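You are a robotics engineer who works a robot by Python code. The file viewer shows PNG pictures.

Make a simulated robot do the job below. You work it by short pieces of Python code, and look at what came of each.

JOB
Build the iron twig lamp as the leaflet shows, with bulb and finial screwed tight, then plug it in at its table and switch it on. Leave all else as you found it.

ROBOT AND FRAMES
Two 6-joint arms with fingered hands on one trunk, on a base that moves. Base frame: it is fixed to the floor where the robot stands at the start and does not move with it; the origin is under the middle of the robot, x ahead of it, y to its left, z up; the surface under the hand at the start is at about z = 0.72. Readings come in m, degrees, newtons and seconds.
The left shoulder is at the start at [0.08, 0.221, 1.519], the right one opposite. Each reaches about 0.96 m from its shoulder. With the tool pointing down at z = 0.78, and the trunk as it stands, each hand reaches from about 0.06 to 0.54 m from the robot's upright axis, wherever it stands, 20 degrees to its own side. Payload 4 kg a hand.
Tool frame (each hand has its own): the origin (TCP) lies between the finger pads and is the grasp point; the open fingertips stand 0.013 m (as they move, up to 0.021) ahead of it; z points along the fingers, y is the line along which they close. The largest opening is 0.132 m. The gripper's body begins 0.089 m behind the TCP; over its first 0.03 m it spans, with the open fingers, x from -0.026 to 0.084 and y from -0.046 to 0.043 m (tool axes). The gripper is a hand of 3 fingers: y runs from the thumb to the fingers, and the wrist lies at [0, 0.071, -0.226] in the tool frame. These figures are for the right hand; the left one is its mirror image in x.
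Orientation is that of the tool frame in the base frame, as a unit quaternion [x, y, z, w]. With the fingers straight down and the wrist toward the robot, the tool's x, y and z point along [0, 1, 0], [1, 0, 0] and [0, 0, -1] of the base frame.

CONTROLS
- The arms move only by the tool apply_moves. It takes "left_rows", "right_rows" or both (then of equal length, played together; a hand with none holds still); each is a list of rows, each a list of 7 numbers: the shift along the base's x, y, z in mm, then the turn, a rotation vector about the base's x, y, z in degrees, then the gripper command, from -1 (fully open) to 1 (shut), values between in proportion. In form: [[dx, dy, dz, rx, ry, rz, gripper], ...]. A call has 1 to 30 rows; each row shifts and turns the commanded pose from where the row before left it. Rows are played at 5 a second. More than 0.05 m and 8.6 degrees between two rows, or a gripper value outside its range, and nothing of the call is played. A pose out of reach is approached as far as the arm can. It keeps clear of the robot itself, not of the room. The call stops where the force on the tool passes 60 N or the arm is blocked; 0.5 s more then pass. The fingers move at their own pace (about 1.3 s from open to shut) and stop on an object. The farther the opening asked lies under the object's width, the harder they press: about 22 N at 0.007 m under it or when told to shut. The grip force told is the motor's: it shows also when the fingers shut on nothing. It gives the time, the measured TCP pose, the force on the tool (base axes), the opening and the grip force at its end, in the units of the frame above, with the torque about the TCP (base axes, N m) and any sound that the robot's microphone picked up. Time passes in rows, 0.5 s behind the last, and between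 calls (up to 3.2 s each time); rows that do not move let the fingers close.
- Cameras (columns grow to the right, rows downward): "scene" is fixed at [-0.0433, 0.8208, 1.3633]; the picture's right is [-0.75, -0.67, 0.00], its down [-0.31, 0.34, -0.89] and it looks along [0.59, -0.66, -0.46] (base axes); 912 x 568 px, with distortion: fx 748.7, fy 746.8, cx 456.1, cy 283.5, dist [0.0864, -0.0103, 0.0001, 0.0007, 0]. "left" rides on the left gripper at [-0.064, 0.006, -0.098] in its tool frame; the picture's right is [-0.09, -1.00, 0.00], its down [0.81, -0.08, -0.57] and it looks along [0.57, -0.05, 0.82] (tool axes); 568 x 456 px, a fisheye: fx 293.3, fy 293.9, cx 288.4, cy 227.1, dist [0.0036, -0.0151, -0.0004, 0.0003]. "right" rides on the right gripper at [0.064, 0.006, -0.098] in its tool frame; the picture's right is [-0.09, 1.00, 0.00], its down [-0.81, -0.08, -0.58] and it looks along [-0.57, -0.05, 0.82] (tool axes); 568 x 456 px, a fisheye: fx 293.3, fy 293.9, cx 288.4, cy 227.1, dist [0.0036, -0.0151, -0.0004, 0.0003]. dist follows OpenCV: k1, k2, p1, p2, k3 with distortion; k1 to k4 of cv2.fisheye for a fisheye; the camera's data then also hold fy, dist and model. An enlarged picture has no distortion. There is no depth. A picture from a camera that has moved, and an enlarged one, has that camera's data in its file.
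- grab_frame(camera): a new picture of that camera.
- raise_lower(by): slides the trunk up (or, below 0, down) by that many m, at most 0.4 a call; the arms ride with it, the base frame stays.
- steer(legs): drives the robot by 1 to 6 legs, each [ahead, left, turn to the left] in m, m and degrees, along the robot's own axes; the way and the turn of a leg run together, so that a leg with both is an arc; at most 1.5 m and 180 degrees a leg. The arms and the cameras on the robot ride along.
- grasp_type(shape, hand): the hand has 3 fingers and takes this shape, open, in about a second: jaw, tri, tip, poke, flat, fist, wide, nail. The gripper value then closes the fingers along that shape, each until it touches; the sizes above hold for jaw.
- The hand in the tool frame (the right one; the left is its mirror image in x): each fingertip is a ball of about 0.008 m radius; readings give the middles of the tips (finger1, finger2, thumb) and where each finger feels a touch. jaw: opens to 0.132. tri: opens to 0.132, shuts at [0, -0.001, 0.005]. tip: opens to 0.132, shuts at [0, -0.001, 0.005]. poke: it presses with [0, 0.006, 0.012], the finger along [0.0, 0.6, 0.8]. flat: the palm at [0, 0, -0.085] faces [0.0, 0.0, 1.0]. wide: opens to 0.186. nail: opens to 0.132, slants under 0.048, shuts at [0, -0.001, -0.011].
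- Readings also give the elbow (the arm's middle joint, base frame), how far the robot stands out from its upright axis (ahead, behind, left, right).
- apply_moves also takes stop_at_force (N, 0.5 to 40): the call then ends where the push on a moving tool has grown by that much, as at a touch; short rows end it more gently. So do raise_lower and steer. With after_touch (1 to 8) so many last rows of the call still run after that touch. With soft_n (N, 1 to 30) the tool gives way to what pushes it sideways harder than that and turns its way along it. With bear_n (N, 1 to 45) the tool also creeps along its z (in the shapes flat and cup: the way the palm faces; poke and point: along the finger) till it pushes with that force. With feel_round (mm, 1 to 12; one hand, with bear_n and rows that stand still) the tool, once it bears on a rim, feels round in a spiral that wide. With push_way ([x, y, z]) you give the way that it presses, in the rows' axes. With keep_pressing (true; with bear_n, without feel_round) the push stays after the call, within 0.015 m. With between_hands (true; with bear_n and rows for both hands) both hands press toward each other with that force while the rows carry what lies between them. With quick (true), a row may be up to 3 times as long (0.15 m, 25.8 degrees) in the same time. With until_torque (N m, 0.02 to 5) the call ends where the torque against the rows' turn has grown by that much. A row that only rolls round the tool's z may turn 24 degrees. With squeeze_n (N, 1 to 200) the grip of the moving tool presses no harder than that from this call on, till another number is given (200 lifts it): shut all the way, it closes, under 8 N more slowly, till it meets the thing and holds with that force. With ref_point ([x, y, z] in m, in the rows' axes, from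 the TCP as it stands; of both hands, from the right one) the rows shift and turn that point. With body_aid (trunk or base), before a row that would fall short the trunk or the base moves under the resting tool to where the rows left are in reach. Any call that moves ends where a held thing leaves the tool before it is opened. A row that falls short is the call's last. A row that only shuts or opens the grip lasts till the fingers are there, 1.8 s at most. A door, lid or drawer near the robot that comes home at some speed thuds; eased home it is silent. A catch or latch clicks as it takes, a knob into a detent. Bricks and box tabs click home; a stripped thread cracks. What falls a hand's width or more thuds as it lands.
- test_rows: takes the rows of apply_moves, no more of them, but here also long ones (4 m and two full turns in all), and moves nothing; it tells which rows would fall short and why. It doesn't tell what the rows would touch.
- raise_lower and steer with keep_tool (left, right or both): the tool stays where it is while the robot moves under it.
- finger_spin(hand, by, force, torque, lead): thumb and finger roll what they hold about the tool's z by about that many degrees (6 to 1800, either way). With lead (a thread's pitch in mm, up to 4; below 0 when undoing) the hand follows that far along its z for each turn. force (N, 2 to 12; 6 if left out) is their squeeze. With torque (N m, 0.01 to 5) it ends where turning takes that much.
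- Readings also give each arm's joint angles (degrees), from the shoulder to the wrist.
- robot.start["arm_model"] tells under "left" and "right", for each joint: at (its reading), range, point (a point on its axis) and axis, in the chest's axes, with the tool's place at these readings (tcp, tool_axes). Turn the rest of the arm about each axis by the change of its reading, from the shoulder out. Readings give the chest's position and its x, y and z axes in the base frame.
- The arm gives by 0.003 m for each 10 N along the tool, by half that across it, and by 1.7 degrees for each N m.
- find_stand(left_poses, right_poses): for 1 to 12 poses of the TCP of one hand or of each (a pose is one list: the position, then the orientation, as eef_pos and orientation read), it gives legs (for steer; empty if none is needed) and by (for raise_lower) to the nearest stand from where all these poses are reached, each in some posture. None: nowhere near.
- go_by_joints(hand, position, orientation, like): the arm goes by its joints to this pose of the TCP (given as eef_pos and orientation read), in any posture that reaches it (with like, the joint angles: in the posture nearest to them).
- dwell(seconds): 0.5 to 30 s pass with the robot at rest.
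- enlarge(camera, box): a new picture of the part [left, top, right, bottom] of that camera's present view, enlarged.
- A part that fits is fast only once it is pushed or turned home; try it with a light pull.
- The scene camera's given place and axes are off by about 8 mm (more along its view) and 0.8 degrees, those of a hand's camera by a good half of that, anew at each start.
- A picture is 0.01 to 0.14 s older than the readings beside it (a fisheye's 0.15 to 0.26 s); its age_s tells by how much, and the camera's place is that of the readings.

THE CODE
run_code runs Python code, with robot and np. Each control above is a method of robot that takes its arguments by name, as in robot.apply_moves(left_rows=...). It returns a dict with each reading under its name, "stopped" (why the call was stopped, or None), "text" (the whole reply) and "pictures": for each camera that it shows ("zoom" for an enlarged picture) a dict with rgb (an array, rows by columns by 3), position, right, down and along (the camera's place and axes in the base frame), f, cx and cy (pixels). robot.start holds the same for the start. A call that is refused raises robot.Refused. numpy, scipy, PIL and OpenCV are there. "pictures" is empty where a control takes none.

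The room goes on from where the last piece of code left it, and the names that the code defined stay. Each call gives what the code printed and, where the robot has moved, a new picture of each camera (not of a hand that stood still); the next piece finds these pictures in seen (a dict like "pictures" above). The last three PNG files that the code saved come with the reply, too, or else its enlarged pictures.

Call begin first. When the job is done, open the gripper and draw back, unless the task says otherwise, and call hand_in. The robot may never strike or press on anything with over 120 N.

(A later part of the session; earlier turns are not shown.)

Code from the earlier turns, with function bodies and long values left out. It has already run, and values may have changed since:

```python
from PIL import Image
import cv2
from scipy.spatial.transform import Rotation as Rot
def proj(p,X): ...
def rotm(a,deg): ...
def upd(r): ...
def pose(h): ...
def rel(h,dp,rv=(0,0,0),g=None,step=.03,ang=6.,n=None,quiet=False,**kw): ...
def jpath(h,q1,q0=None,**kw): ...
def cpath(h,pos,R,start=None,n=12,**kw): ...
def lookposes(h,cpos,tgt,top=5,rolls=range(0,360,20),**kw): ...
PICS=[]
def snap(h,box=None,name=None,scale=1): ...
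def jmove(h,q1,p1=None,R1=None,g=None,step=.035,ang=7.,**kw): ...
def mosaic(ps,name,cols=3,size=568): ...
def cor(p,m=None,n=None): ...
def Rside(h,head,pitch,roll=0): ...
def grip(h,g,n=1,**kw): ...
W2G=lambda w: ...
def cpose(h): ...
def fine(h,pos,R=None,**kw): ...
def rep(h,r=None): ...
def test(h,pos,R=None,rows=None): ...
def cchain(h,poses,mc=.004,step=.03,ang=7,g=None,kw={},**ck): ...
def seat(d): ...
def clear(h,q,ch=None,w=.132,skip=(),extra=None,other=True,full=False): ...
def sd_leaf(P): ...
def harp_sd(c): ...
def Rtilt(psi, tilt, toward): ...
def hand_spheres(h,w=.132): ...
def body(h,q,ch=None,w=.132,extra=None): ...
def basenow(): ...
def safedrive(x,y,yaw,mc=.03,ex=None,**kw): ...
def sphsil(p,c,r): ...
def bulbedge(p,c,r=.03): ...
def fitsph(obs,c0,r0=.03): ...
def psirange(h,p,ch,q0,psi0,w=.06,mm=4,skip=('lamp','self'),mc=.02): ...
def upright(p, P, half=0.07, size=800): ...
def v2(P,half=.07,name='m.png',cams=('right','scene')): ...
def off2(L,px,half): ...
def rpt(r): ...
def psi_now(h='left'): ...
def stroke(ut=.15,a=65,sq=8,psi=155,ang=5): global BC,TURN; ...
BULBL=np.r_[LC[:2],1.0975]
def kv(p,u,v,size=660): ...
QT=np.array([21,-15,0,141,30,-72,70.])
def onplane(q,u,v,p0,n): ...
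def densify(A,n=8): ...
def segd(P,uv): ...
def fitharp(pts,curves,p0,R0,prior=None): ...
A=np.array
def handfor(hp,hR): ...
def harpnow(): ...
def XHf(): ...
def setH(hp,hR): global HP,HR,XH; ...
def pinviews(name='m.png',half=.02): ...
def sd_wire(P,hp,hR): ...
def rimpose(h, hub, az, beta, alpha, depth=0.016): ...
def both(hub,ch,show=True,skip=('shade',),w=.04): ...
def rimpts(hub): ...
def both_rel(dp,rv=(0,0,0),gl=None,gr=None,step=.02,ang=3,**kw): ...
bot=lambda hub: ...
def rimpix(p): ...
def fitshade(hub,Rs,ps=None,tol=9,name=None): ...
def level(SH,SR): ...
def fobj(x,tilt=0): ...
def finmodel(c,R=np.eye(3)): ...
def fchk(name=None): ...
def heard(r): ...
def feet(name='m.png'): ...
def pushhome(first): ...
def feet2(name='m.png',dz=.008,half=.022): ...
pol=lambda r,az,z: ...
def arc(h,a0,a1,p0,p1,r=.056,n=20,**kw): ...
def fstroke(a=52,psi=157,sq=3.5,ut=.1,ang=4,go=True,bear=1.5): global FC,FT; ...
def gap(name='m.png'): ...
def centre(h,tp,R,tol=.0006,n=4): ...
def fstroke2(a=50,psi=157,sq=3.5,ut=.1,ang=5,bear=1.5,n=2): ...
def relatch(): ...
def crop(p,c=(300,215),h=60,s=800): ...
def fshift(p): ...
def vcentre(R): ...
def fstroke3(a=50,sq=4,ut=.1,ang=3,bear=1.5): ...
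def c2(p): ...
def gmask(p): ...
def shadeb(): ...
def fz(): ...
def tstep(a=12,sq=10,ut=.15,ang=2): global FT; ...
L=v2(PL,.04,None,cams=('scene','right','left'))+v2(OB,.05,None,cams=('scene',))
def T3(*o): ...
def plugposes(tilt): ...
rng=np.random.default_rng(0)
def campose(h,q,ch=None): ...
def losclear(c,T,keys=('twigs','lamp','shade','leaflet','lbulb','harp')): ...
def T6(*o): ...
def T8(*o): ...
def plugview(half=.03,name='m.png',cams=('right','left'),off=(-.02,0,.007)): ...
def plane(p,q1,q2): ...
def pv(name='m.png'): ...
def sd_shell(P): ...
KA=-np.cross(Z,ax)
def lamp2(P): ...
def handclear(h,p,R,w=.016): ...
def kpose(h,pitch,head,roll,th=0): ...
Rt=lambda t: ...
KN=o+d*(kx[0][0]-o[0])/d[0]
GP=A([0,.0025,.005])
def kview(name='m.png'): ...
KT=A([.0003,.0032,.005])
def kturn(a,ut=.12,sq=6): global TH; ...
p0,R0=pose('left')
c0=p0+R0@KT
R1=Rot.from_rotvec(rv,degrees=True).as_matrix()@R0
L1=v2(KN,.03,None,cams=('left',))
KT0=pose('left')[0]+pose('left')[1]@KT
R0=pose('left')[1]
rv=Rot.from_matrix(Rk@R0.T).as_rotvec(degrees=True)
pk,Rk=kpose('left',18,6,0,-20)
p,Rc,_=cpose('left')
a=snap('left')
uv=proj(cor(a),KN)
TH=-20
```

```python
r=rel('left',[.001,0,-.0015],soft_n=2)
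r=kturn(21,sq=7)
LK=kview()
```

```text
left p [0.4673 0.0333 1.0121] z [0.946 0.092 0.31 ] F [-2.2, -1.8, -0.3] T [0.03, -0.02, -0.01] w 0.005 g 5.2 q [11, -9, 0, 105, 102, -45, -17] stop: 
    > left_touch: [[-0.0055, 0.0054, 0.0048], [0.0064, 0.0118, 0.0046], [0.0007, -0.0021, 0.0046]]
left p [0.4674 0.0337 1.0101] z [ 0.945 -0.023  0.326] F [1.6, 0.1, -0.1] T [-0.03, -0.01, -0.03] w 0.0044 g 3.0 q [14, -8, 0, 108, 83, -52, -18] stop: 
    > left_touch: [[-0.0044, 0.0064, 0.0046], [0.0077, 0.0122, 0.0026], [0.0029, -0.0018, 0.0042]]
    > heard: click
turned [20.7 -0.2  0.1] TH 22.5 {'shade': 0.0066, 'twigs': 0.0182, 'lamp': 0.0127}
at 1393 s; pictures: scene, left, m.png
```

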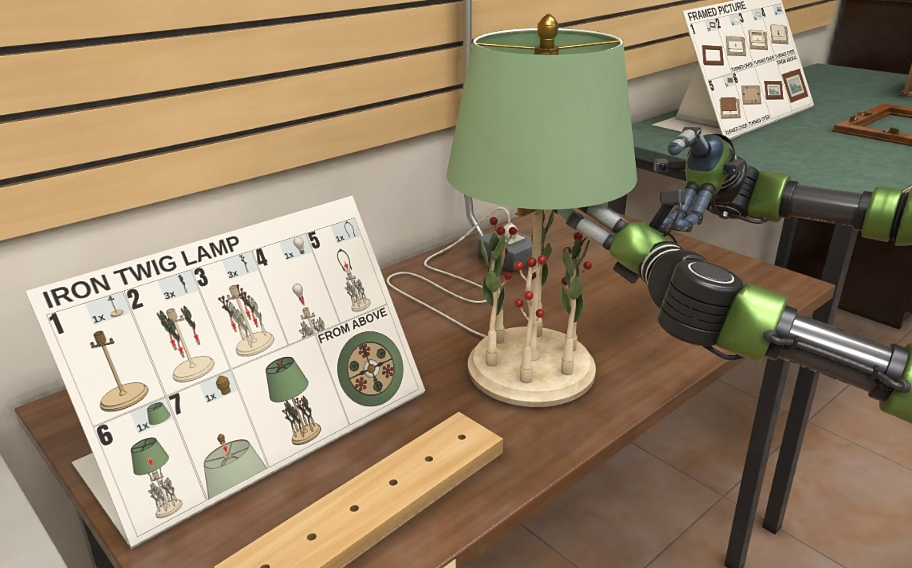

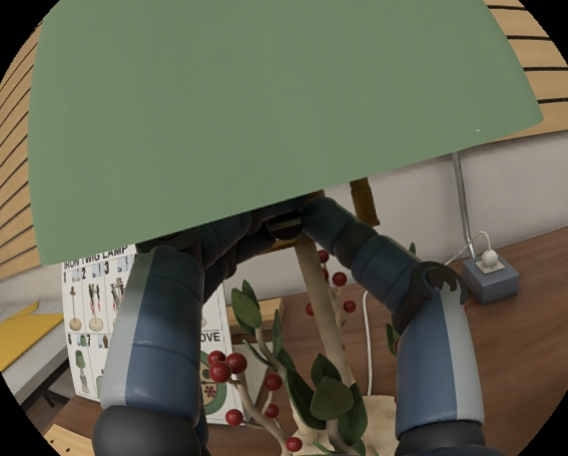

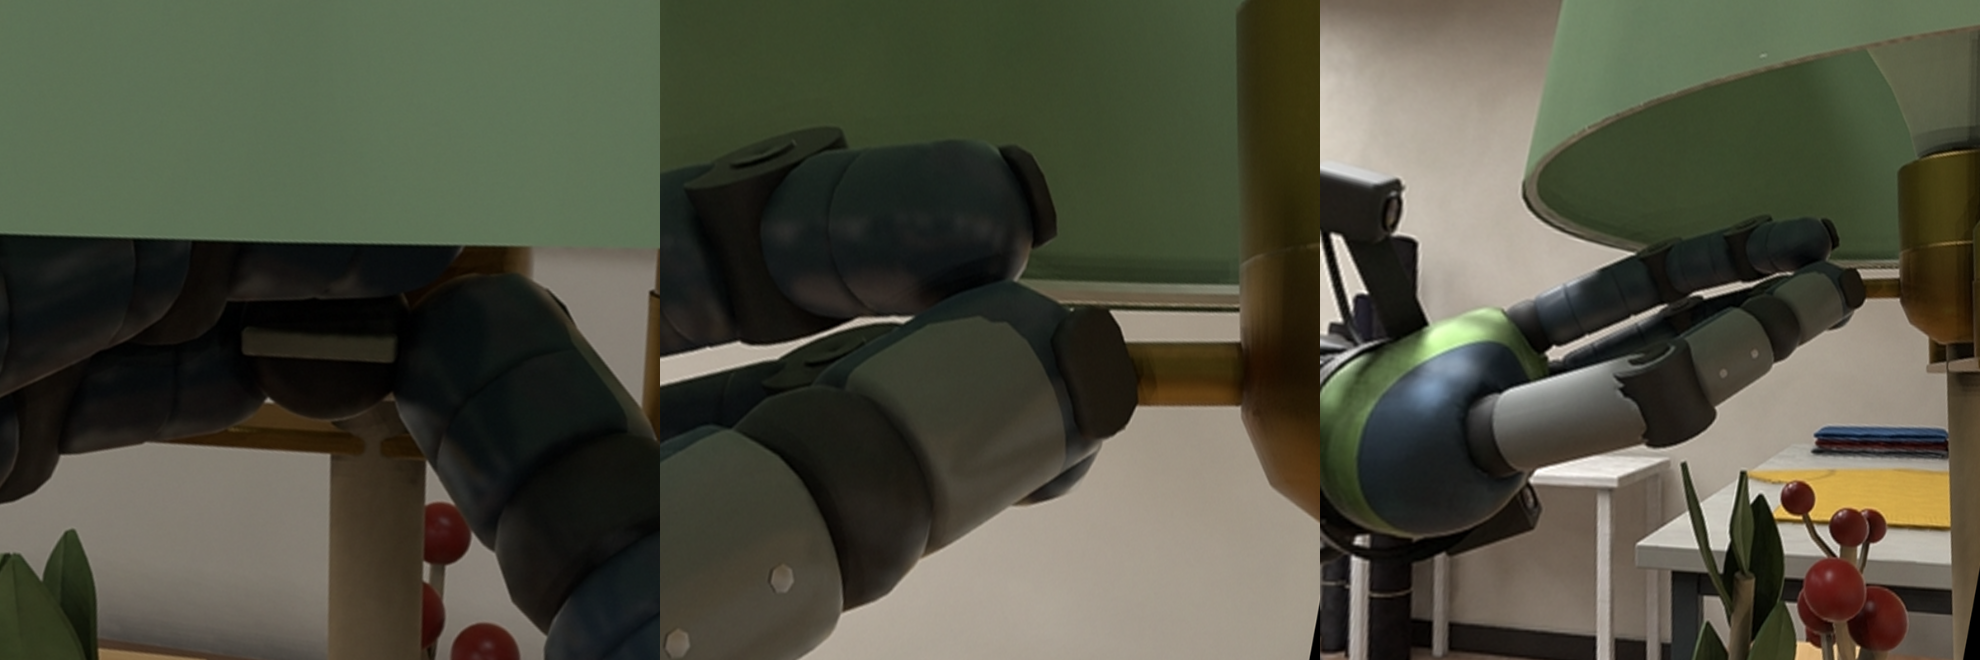

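```python
r=grip('left',W2G(.022),1);rep('left')
r=upd(robot.dwell(seconds=2));rpt(r)
L1=v2(KN,.03,None,cams=('left',))
a=snap('right',None,'r.png',1.5)
L2=v2(A([.5,.04,1.06]),.06,None,cams=('right',))
mosaic(L1+L2,'m.png',2,800)
```

```text
left p [0.4672 0.0335 1.0104] z [ 0.945 -0.026  0.327] F [0.3, -0.4, -0.2] T [-0.01, -0.03, 0.01] w 0.023 g 0.0 q [14, -8, 0, 108, 82, -52, -18] stop:
at 1397 s; pictures: scene, left, r.png, m.png
```

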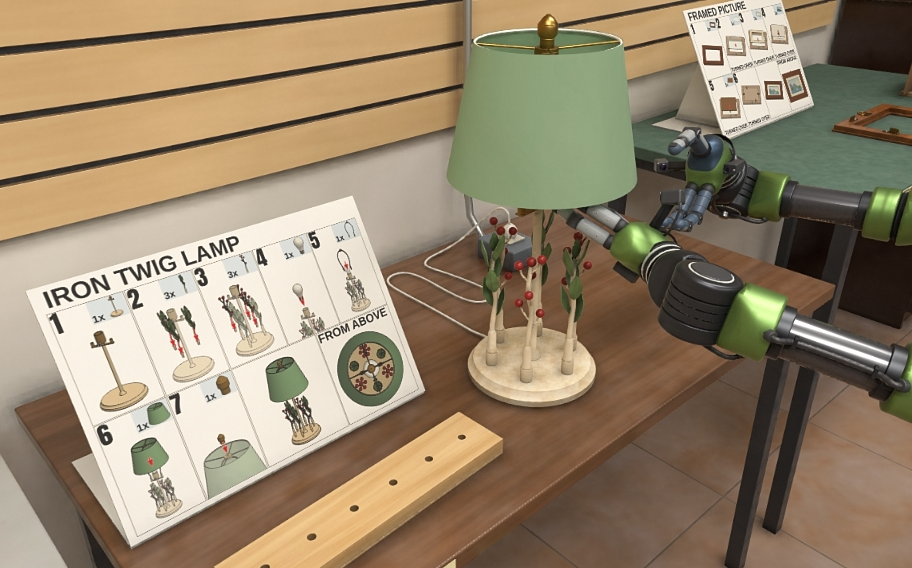

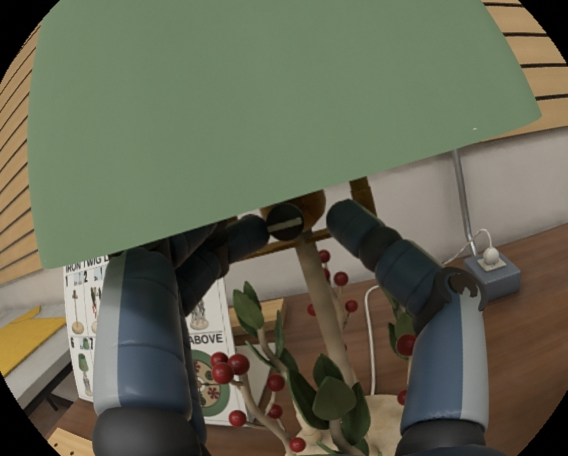

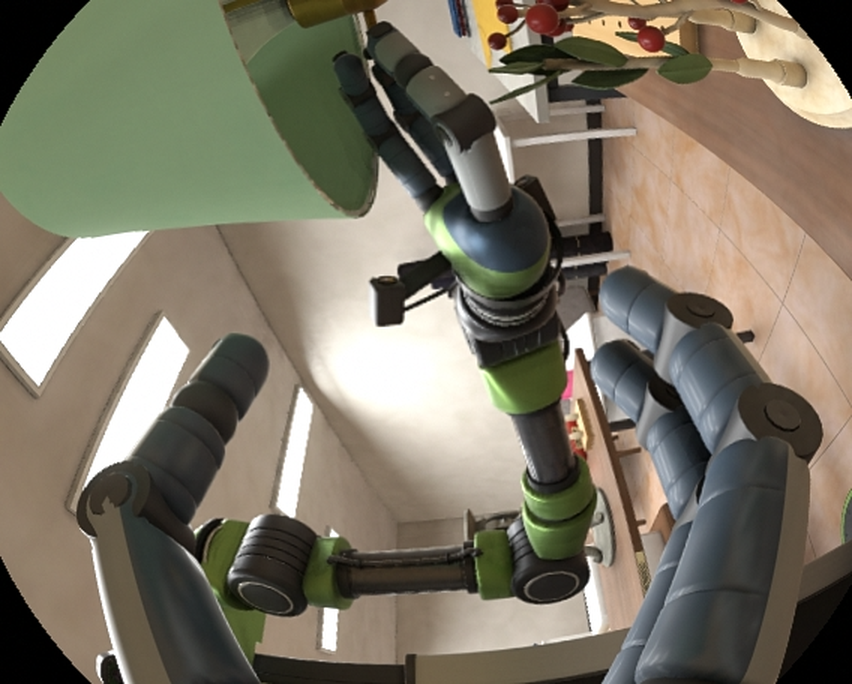

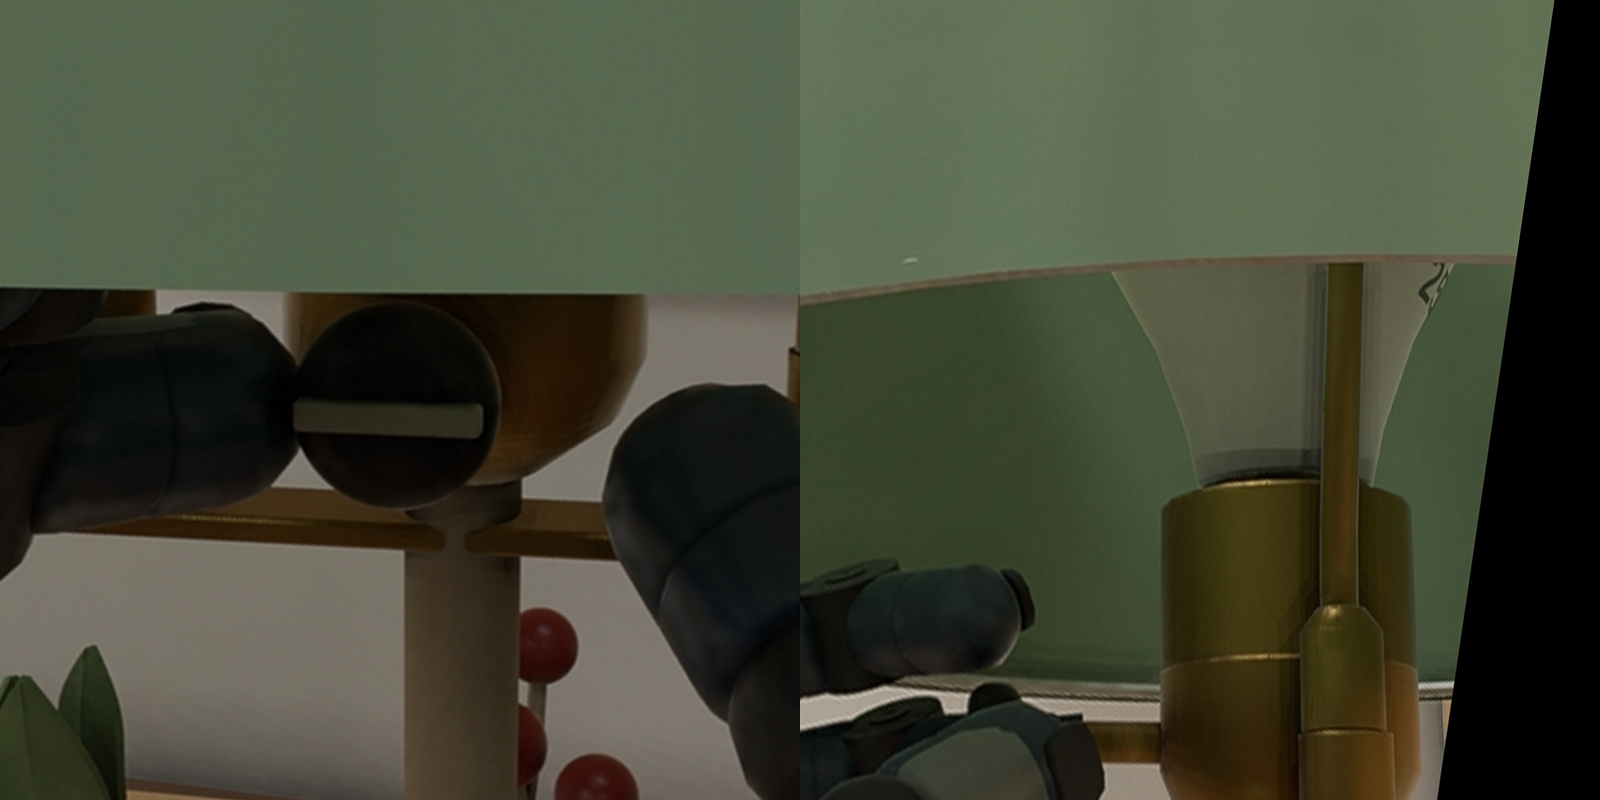

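```python
KN2=KN+[.0006,-.0003,-.0012]
def kpose2(pitch,head,th):
    R=rotm(KA,th)@Rside('left',head,-pitch,0);return KN2-R@GP,R
def kregrip(th=-22):
    global TH
    r=grip('left',W2G(.026),1);H=heard(r)
    pm,Rm=kpose2(19,5,0);r=fine('left',pm,Rm,ang=4,step=.003,stop_at_force=3,quiet=True);H+=heard(r);assert not r['stopped']
    pk,Rk=kpose2(18,6,th)
    r=fine('left',pk,Rk,ang=4,step=.003,stop_at_force=3,quiet=True);H+=heard(r);assert not r['stopped']
    h,e=centre('left',pk,Rk,tol=.0012,n=3);H+=h;print('e',(e*1000).round(1),(1000*(cpose('left')[0]-pk)).round(1))
    r=grip('left',1,2,squeeze_n=3,soft_n=1.5);H+=heard(r)
    r=grip('left',1,2,squeeze_n=7,soft_n=1.5);H+=heard(r);rep('left');TH=th
    return H
print(kregrip())
r=kturn(22,sq=7)
if not r['stopped']:r=kturn(23,sq=7)
LK=kview()
```

```text
e [-0.1  0.4 -0.6] [ 0.1 -0.4  0.6]
left p [0.4681 0.0376 1.0118] z [0.944 0.208 0.255] F [1.2, 0.4, 0.3] T [-0.01, -0.05, 0.04] w 0.0033 g 6.8 q [5, -9, 0, 103, 128, -39, -21] stop: 
    > left_touch: [[-0.0057, 0.0071, 0.0061], [0.0064, 0.0071, 0.0027], [0.0, -0.0044, 0.0027]]
[]
left p [0.4682 0.0366 1.0105] z [0.944 0.097 0.316] F [1.9, -0.9, -0.8] T [-0.07, -0.07, -0.01] w 0.0038 g 6.7 q [11, -9, 0, 104, 104, -46, -18] stop: 
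    > left_touch: [[-0.0061, 0.0066, 0.0051], [0.0069, 0.0061, 0.0017], [0.0002, -0.0056, 0.0029]]
turned [22.1 -0.1  0. ] TH 0.1 {'shade': 0.02, 'twigs': 0.0217, 'lamp': 0.0118}
left p [0.4688 0.0377 1.0096] z [ 0.944 -0.034  0.329] F [1.0, -1.5, 0.3] T [-0.04, 0.0, 0.01] w 0.0045 g 6.9 q [15, -8, 0, 107, 83, -52, -19] stop: 
    > left_touch: [[-0.0066, 0.0064, 0.0043], [0.007, 0.0041, 0.0046], [-0.0005, -0.0048, 0.0022]]
turned [22.9 -0.   0. ] TH 23.0 {'shade': 0.0072, 'twigs': 0.0161, 'lamp': 0.0123}
at 1408 s; pictures: scene, left, m.png
```

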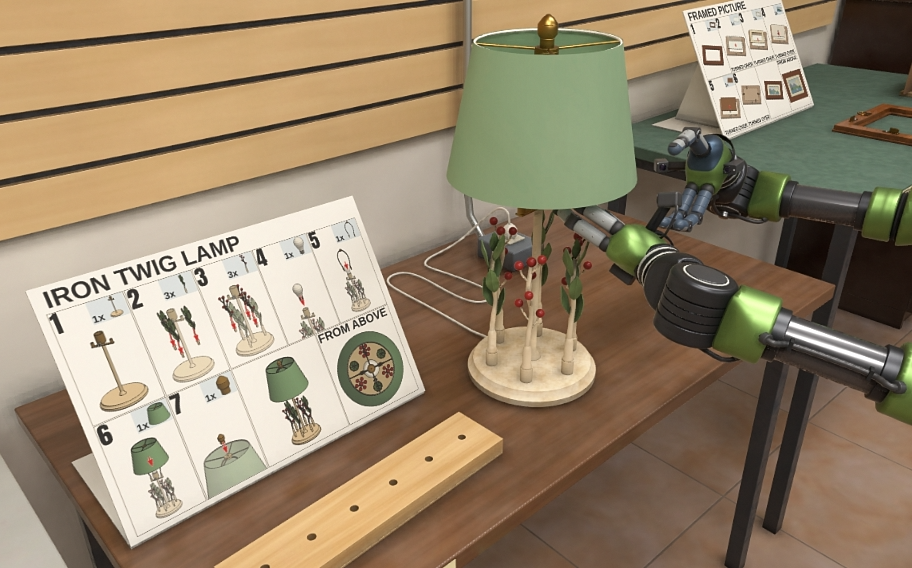

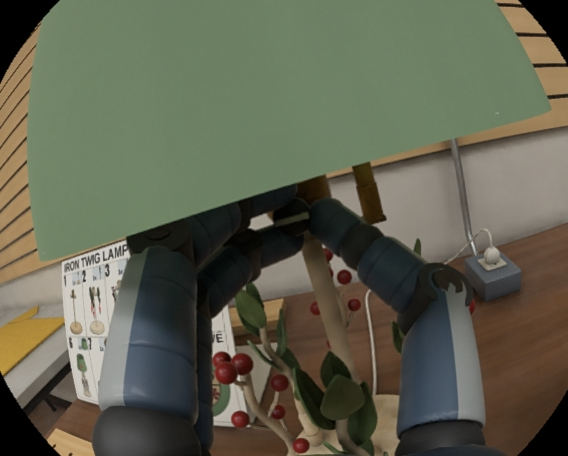

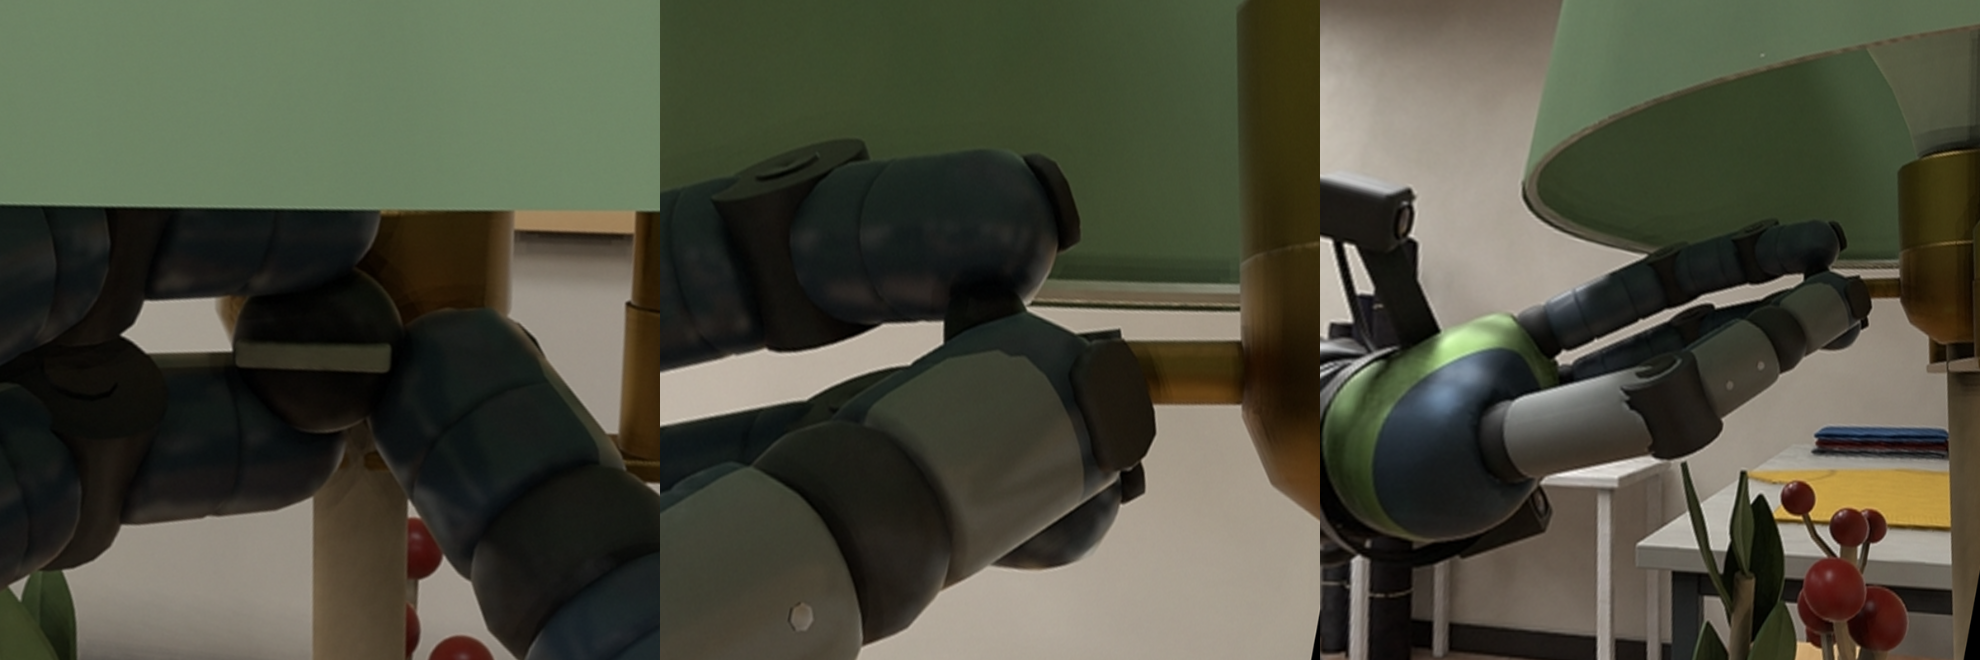

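```python
r=grip('left',W2G(.028),1);rpt(r)
pm,Rm=kpose2(20,5,0);r=fine('left',pm,Rm,ang=4,step=.003,stop_at_force=3);rpt(r)
r=cchain('left',[(pm+[-.032,0,-.007],Rm),(A([.40,.037,.992]),Rm)],mc=.008,step=.006,ang=4,w=.028,kw=dict(stop_at_force=3));rpt(r)
snap('left',None,'l.png',1.8);
L=v2(KN+[.04,0,.01],.06,None,cams=('left','right'));mosaic(L,'m.png',2,800)
```

```text
>> left joints allow a turn about the tool's z of: [220.0, -90.0]
left p [0.4666 0.0377 1.0102] z [0.937 0.085 0.34 ] F [0.7, 0.1, 0.3] T [-0.03, 0.0, 0.02] w 0.0286 g 0.0 q [11, -8, 0, 103, 106, -48, -21] stop: 
   >> left joints allow a turn about the tool's z of: [250.0, -60.0]
  check [((0.004, 'lamp'), [12.0, -12.0, 0.0, 105.0, 108.0, -49.0, -23.0]), ((0.019, 'shade'), [14.0, -18.0, 0.0, 108.0, 110.0, -52.0, -26.0])]
Traceback (most recent call last):
  File "code284", line 3, in <module>
    r=cchain('left',[(pm+[-.032,0,-.007],Rm),(A([.40,.037,.992]),Rm)],mc=.008,step=.006,ang=4,w=.028,kw=dict(stop_at_force=3));rpt(r)
  File "code39", line 5, in cchain
    if not ok or min(o[0][0] for o in out)<mc:raise Exception('unsafe')
                                              ^^^^^^^^^^^^^^^^^^^^^^^^^
Exception: unsafe
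at 1412 s; pictures: scene, left
```

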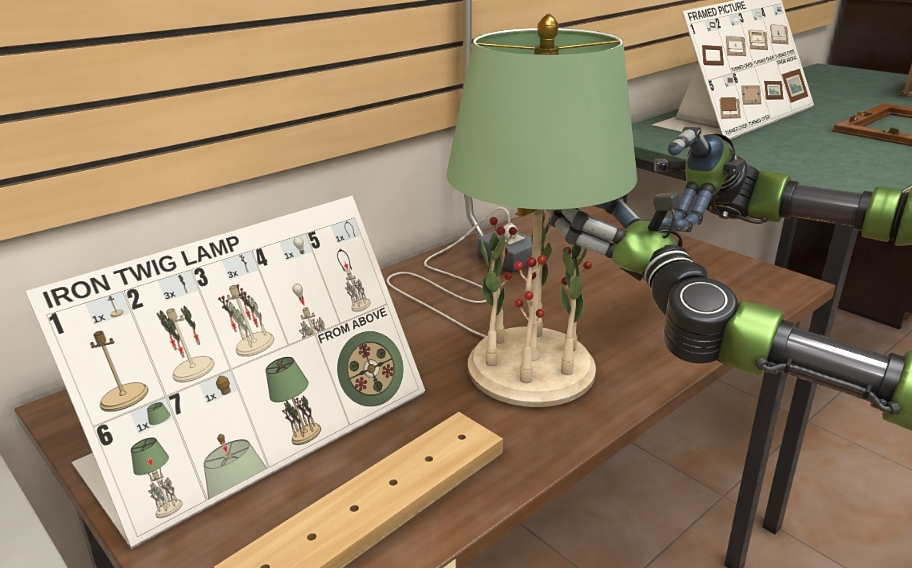

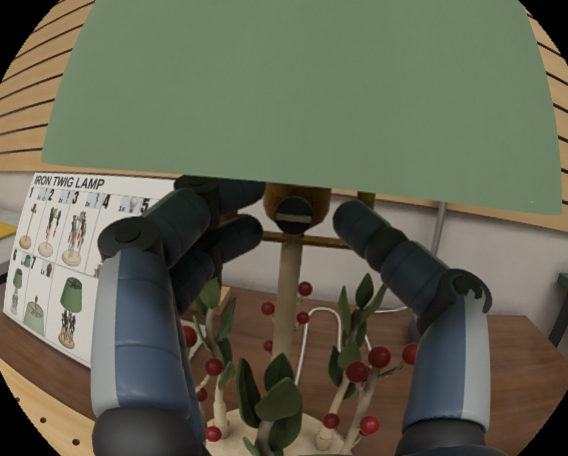

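```python
r=cchain('left',[(pm+[-.032,0,-.007],Rm),(A([.40,.037,.992]),Rm)],mc=.002,step=.006,ang=4,w=.028,kw=dict(stop_at_force=3));rpt(r)
c=jpath('right',QT,w=.09);print(c)
o=lookposes('right',[.35,-.40,1.25],[.93,-.27,1.55],top=4,w=.09)
```

```text
check [((0.004, 'lamp'), [12.0, -12.0, 0.0, 105.0, 108.0, -49.0, -23.0]), ((0.019, 'shade'), [14.0, -18.0, 0.0, 108.0, 110.0, -52.0, -26.0])]
left p [0.3995 0.0343 0.9923] z [0.935 0.081 0.344] F [-0.3, 0.6, -0.1] T [0.02, 0.02, -0.03] w 0.0286 g 0.0 q [14, -18, 0, 108, 110, -51, -26] stop: 
   >> left joints allow a turn about the tool's z of: [250.0, -60.0]
(0.059, 'shade')
80 [ 0.452 -0.379  1.305] [-17.  11.   0. 117.  27.  40. 120.] (0.235, 'shade') 30 123 (0.008, 'shade')
100 [ 0.452 -0.38   1.304] [-21.  12.   0. 123.  55.  41. 105.] (0.241, 'shade') 24 124 (-0.008, 'shade')
0 [ 0.451 -0.375  1.305] [  6.  14.   0. 106. 122. -61. -34.] (0.185, 'table2') 41 125 (0.058, 'shade')
340 [ 0.451 -0.375  1.304] [ 12.  16.   0. 108. 106. -68. -34.] (0.173, 'table2') 39 125 (0.058, 'shade')
at 1415 s; pictures: scene, left
```

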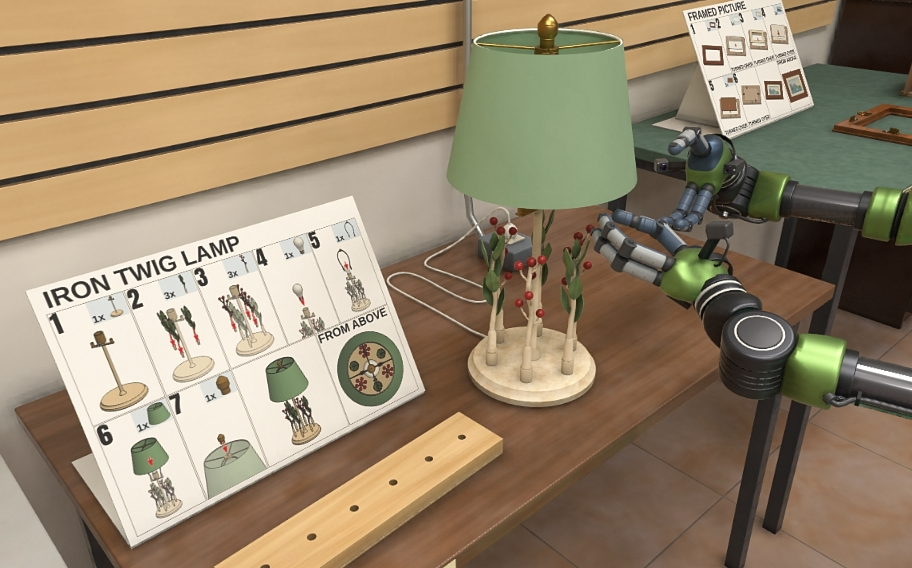

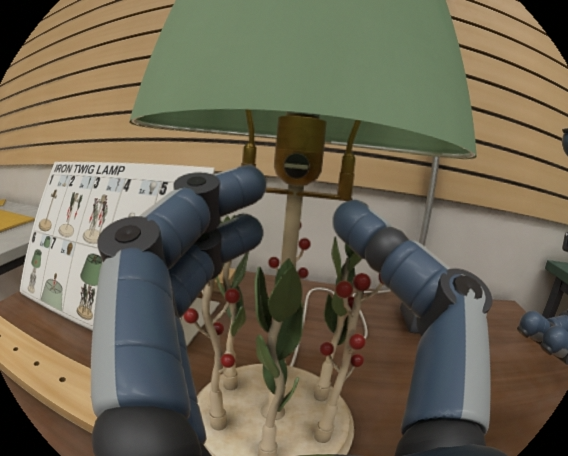

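```python
k=o[2];r=jmove('right',k['q'],k['p'],k['R'])
a=snap('right',None,'r.png',2)
```

```text
right p [ 0.4516 -0.3764  1.3053] z [0.462 0.105 0.881] F [-0.9, -0.1, 0.0] T [-0.01, -0.01, 0.0] w 0.0885 g 0.2 q [7, 14, 0, 107, 122, -61, -34] stop:
at 1420 s; pictures: scene, right, r.png
```

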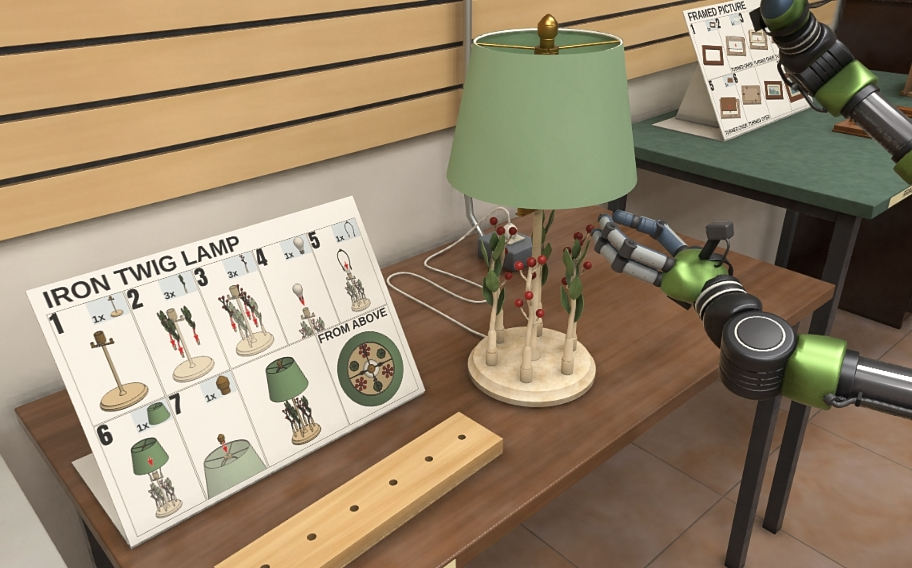

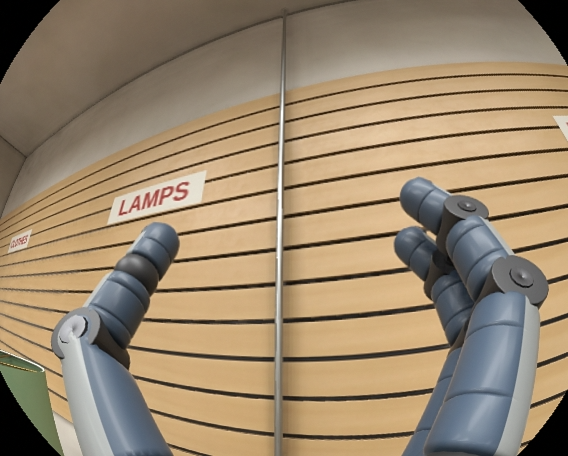

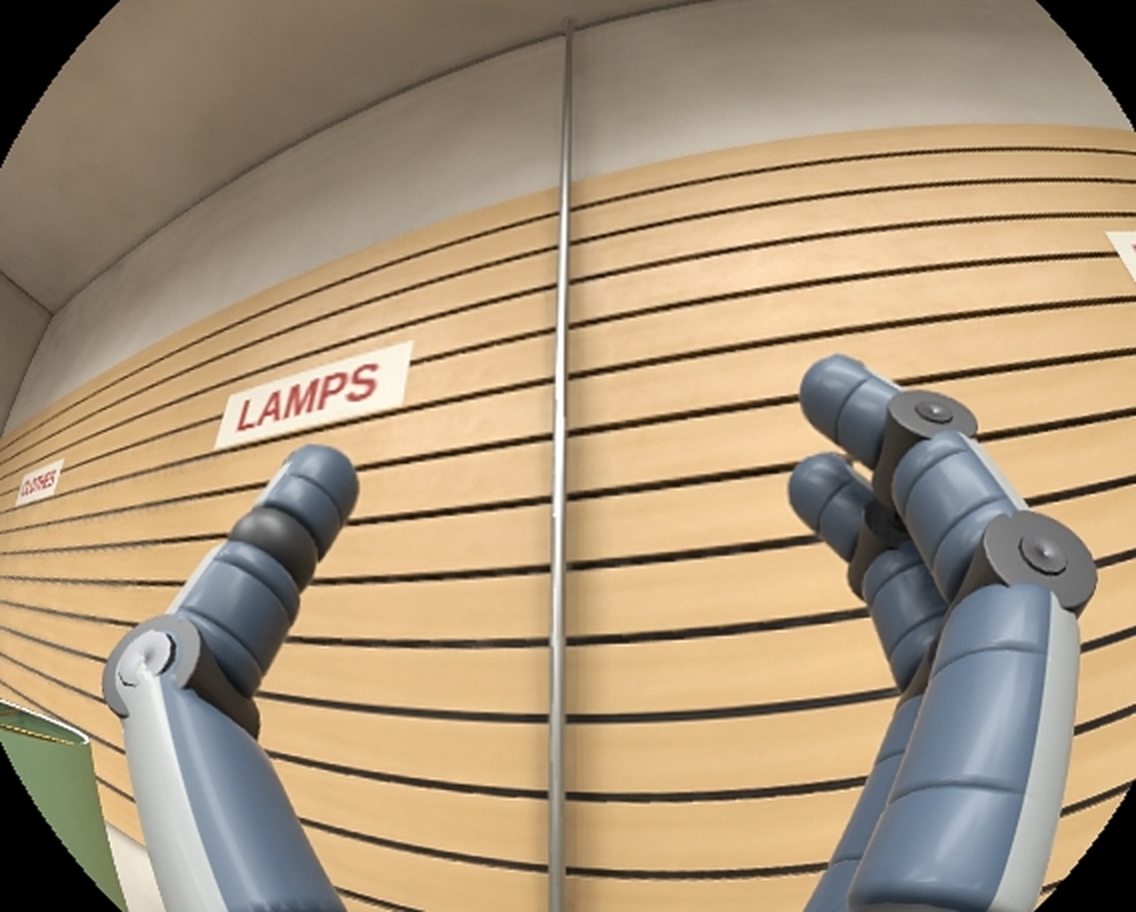

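```python
best=[];BG=A([.514,.0395,1.11])
for i in range(60000):
    q=A([rng.uniform(-30,30),rng.uniform(-15,50),0,rng.uniform(20,130),rng.uniform(30,160),rng.uniform(-108,-20),rng.uniform(-150,150)])
    c,Rc,p,R=campose('right',q)
    if not(.36<c[0]<.58 and -.26<c[1]<-.08 and .80<c[2]<.93):continue
    d=(BG-c);D=np.linalg.norm(d);v=Rc.T@d/D
    if v[2]<.7 or v[1]>-.15:continue
    cl=clear('right',q,w=.09)
    if cl[0]<.035:continue
    best.append((round(float(-d[2]/D),3),q.round(),c.round(3),v.round(2),cl))
best.sort(key=lambda x:x[0]);print(len(best))
for b in best[:10]:print(b,jpath('right',b[1],w=.09))
```

```text
48
(-0.755, array([  -9.,   24.,    0.,   52.,   81.,  -44., -123.]), array([ 0.443, -0.186,  0.837]), array([ 0.44, -0.3 ,  0.84]), (0.059, 'twigs')) (0.064, 'twigs')
(-0.744, array([-14.,  35.,   0.,  23., 158., -82., 111.]), array([ 0.507, -0.17 ,  0.877]), array([-0.21, -0.35,  0.91]), (0.038, 'shade')) (0.04, 'shade')
(-0.736, array([  -9.,   14.,    0.,   62.,   81.,  -46., -114.]), array([ 0.38 , -0.192,  0.82 ]), array([ 0.39, -0.33,  0.86]), (0.06, 'table')) (0.059, 'table')
(-0.726, array([  -6.,   22.,    0.,   56.,   76.,  -29., -139.]), array([ 0.479, -0.247,  0.805]), array([ 0.57, -0.16,  0.8 ]), (0.063, 'table')) (0.063, 'table')
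(-0.722, array([  -9.,   11.,    0.,   70.,   63.,  -47., -108.]), array([ 0.371, -0.209,  0.81 ]), array([ 0.49, -0.15,  0.86]), (0.058, 'table')) (0.053, 'table')
(-0.714, array([ -13.,   16.,    0.,   68.,   89.,  -42., -128.]), array([ 0.404, -0.162,  0.876]), array([ 0.15, -0.24,  0.96]), (0.041, 'twigs')) (0.038, 'twigs')
(-0.713, array([ -8.,  18.,   0.,  55., 133., -69., 130.]), array([ 0.446, -0.209,  0.848]), array([-0.5 , -0.16,  0.85]), (0.067, 'table')) (0.067, 'table')
(-0.705, array([ -6.,  36.,   0.,  29., 129., -67., 147.]), array([ 0.515, -0.211,  0.861]), array([-0.13, -0.19,  0.97]), (0.076, 'shade')) (0.08, 'shade')
(-0.696, array([ -7.,  22.,   0.,  63.,  47., -59., -95.]), array([ 0.418, -0.227,  0.836]), array([ 0.67, -0.19,  0.72]), (0.062, 'table')) (0.061, 'table')
(-0.692, array([  -7.,    8.,    0.,   67.,   96.,  -42., -120.]), array([ 0.363, -0.214,  0.827]), array([ 0.21, -0.52,  0.83]), (0.056, 'table')) (0.057, 'table')
at 1420 s; pictures: none, as the robot has not moved
```

```python
q=best[0][1];r=jmove('right',q)
L=v2(BG+[0,0,-.02],.09,None,cams=('right',))+v2(A([.514,.0395,1.045]),.035,None,cams=('right',));mosaic(L,'m.png',2,800)
for p in PICS:
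    pass
snap('scene',[25,190,430,548],'s.png',1.4);
```

```text
right p [ 0.52   -0.1251  0.8923] z [0.268 0.909 0.32 ] F [-0.2, 0.3, 0.7] T [0.01, -0.03, -0.02] w 0.0885 g 0.0 q [-9, 22, 0, 56, 79, -44, -120] stop:
at 1425 s; pictures: scene, right, m.png, s.png
```

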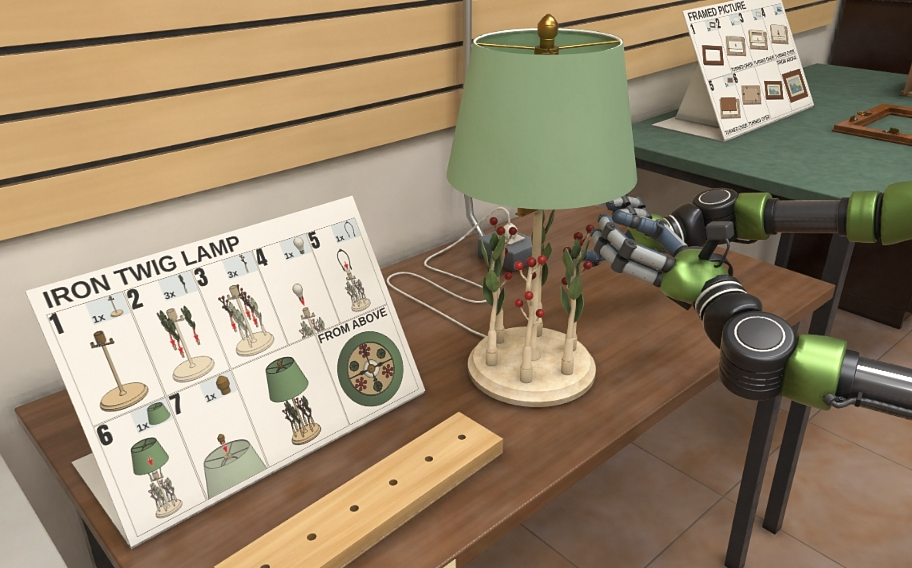

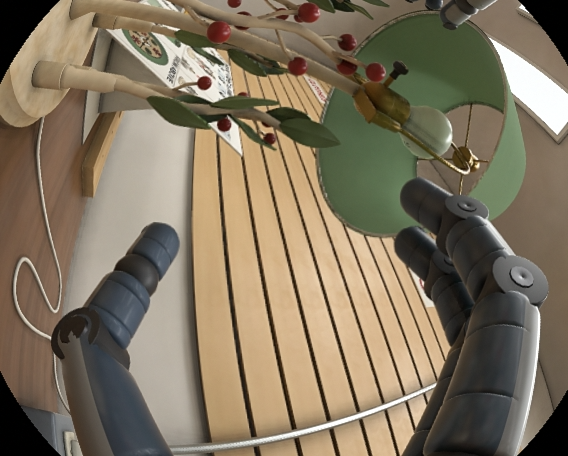

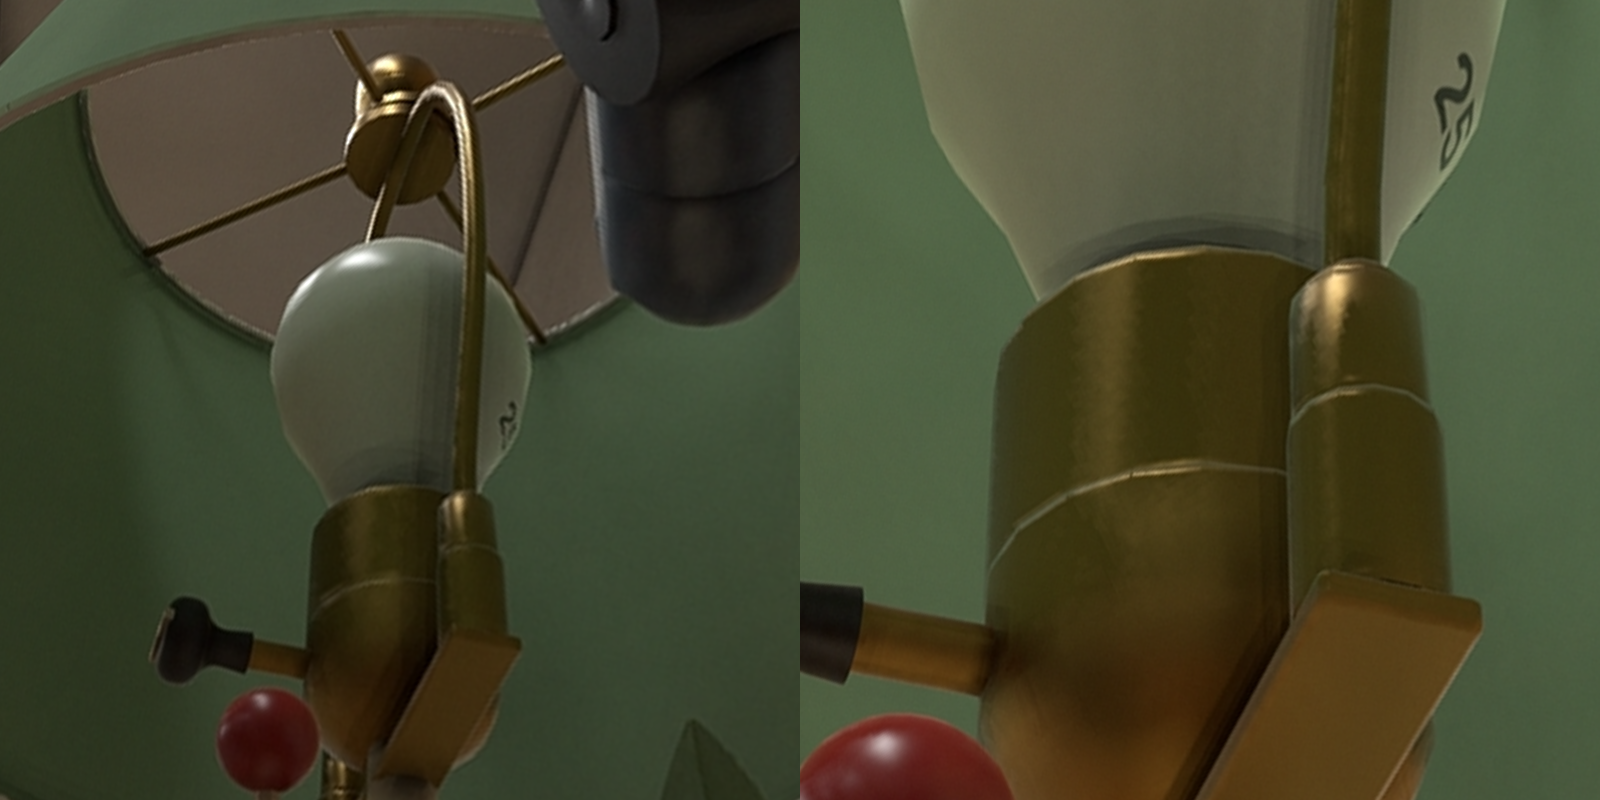

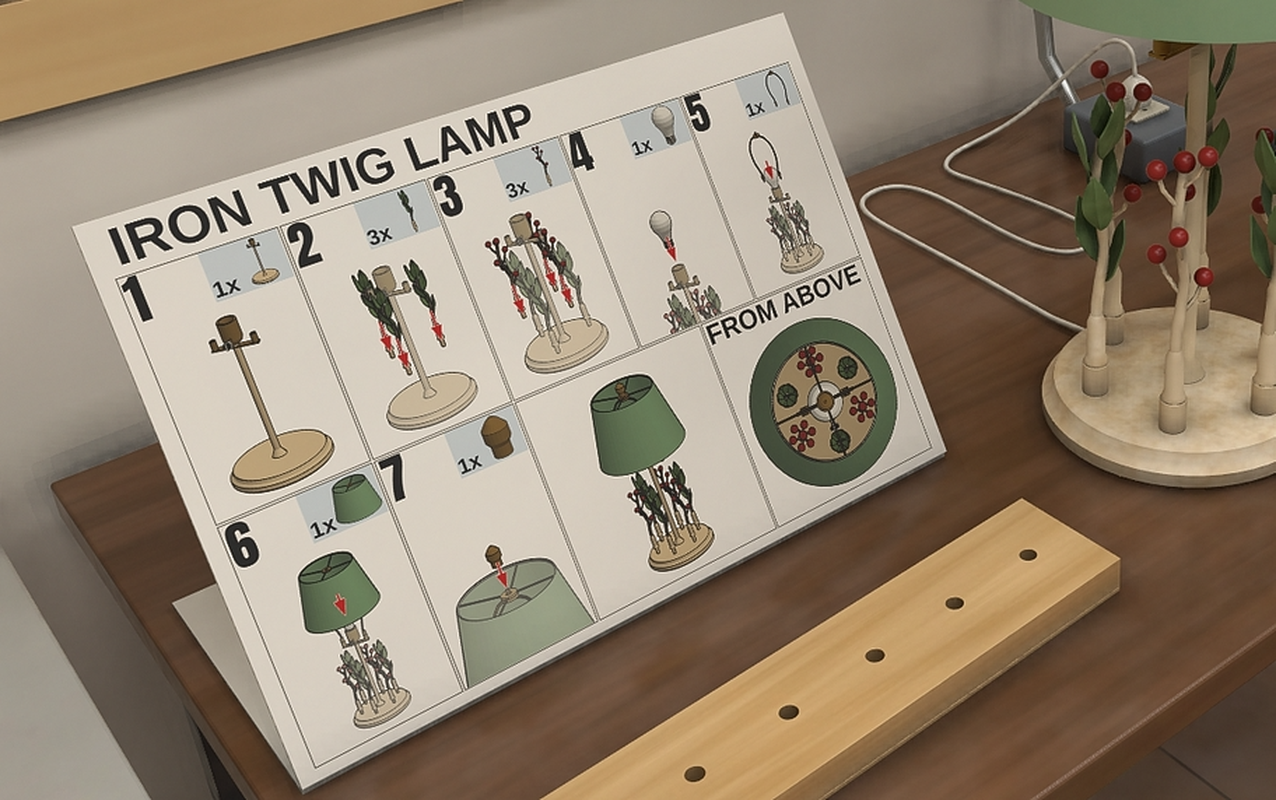

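```python
rp=[p for p in PICS if p['cam']=='right' and p['rgb'].shape[:2]==(456,568) and 1357<p['st']['clock']<1415]
def mean(p,x,y,h=2):return p['rgb'][y-h:y+h+1,x-h:x+h+1].reshape(-1,3).mean(0).round()
for p in rp[::2]:print(p['st']['clock'],'bulb',mean(p,172,16),'inside',mean(p,205,70),'outside',mean(p,100,80),'wall',mean(p,270,120),'table',mean(p,530,130))
sc=[p for p in PICS if p['cam']=='scene' and p['rgb'].shape[:2]==(568,912)];sc.append(snap('scene'))
for p in sc[-4:]:print(p['st']['clock'],'shade',mean(p,540,120,8),'inner',mean(p,510,37,1),'base',mean(p,515,385,3),'wall',mean(p,200,100,4),'table',mean(p,620,400,6))
print(BULBL,[(p['id'],p['st']['clock']) for p in PICS if p['cam']=='scene'][::6])
```

```text
1362.4 bulb [111. 114.  86.] inside [72. 86. 53.] outside [123. 143. 108.] wall [223. 213. 198.] table [151. 120. 100.]
1367.6 bulb [116. 120.  90.] inside [75. 91. 56.] outside [131. 153. 115.] wall [89. 76. 60.] table [167. 136. 114.]
1369.8 bulb [104. 108.  81.] inside [67. 82. 50.] outside [118. 139. 103.] wall [78. 68. 56.] table [151. 122. 103.]
1372.3 bulb [104. 109.  82.] inside [66. 81. 50.] outside [118. 138. 103.] wall [214. 205. 191.] table [148. 119.  99.]
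1374.9 bulb [110. 114.  86.] inside [72. 87. 55.] outside [126. 148. 111.] wall [146. 152. 157.] table [156. 124. 102.]
1377.1 bulb [ 96. 100.  75.] inside [61. 75. 45.] outside [109. 128.  96.] wall [115. 120. 125.] table [136. 107.  87.]
1381.7 bulb [102. 106.  80.] inside [65. 79. 49.] outside [115. 134. 101.] wall [209. 199. 186.] table [143. 114.  95.]
1389.9 bulb [106. 111.  84.] inside [69. 84. 52.] outside [121. 141. 106.] wall [220. 209. 195.] table [152. 122. 101.]
1393.0 bulb [94. 98. 74.] inside [60. 74. 46.] outside [107. 126.  94.] wall [114. 120. 125.] table [133. 105.  87.]
1396.5 bulb [106. 110.  83.] inside [68. 83. 51.] outside [120. 141. 105.] wall [105. 113. 120.] table [149. 118.  97.]
1408.4 bulb [103. 107.  80.] inside [66. 81. 50.] outside [116. 137. 102.] wall [191. 189. 184.] table [145. 115.  95.]
1259.4 shade [141. 161. 122.] inner [ 82. 101.  70.] base [232. 209. 172.] wall [203. 165. 114.] table [130.  95.  69.]
1261.7 shade [141. 161. 122.] inner [80. 98. 67.] base [232. 210. 173.] wall [203. 165. 113.] table [130.  95.  69.]
1277.3 shade [140. 160. 121.] inner [ 94. 115.  82.] base [232. 209. 172.] wall [203. 165. 113.] table [129.  94.  68.]
1425.1 shade [142. 162. 123.] inner [103. 126.  90.] base [229. 206. 170.] wall [207. 168. 116.] table [125.  90.  66.]
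[0.5138 0.0395 1.0975] [(47, 74.6), (55, 86.5), (65, 106.2), (109, 166.6), (131, 241.4), (188, 425.2), (217, 494.3), (242, 597.6), (279, 651.1), (297, 657.0), (333, 724.4), (399, 813.3), (415, 865.9), (457, 895.7), (498, 960.7), (559, 1087.6), (596, 1152.7), (624, 1197.4), (649, 1214.5), (657, 1223.6), (674, 1234.0), (680, 1243.1), (690, 1254.7), (696, 1261.7), (714, 1277.3)]
at 1425 s; pictures: none, as the robot has not moved
```

```python
def sheet(ids,name,cols=6,s=330):
    ims=[]
    for i in ids:
        p=PICS[i];im=p['rgb'];h,w=im.shape[:2];f=s/max(h,w);im=cv2.resize(im,(int(w*f),int(h*f)),interpolation=cv2.INTER_AREA);c=np.zeros((s,s,3),np.uint8);c[:im.shape[0],:im.shape[1]]=im
        cv2.putText(c,f"{i} {p['cam'][0]} {p['st'].get('clock')}",(3,s-6),0,.55,(255,255,0),2);ims.append(c)
    while len(ims)%cols:ims.append(np.zeros_like(ims[0]))
    Image.fromarray(np.vstack([np.hstack(ims[i:i+cols]) for i in range(0,len(ims),cols)])).save(name)
ids=[p['id'] for p in PICS if 400<p['st'].get('clock',0)<660];print(len(ids),ids[0],ids[-1])
sheet(ids[:36],'a.png');sheet(ids[36:72],'b.png');sheet(ids[72:108],'c.png')
```

```text
128 179 306
at 1425 s; pictures: a.png, b.png, c.png
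```

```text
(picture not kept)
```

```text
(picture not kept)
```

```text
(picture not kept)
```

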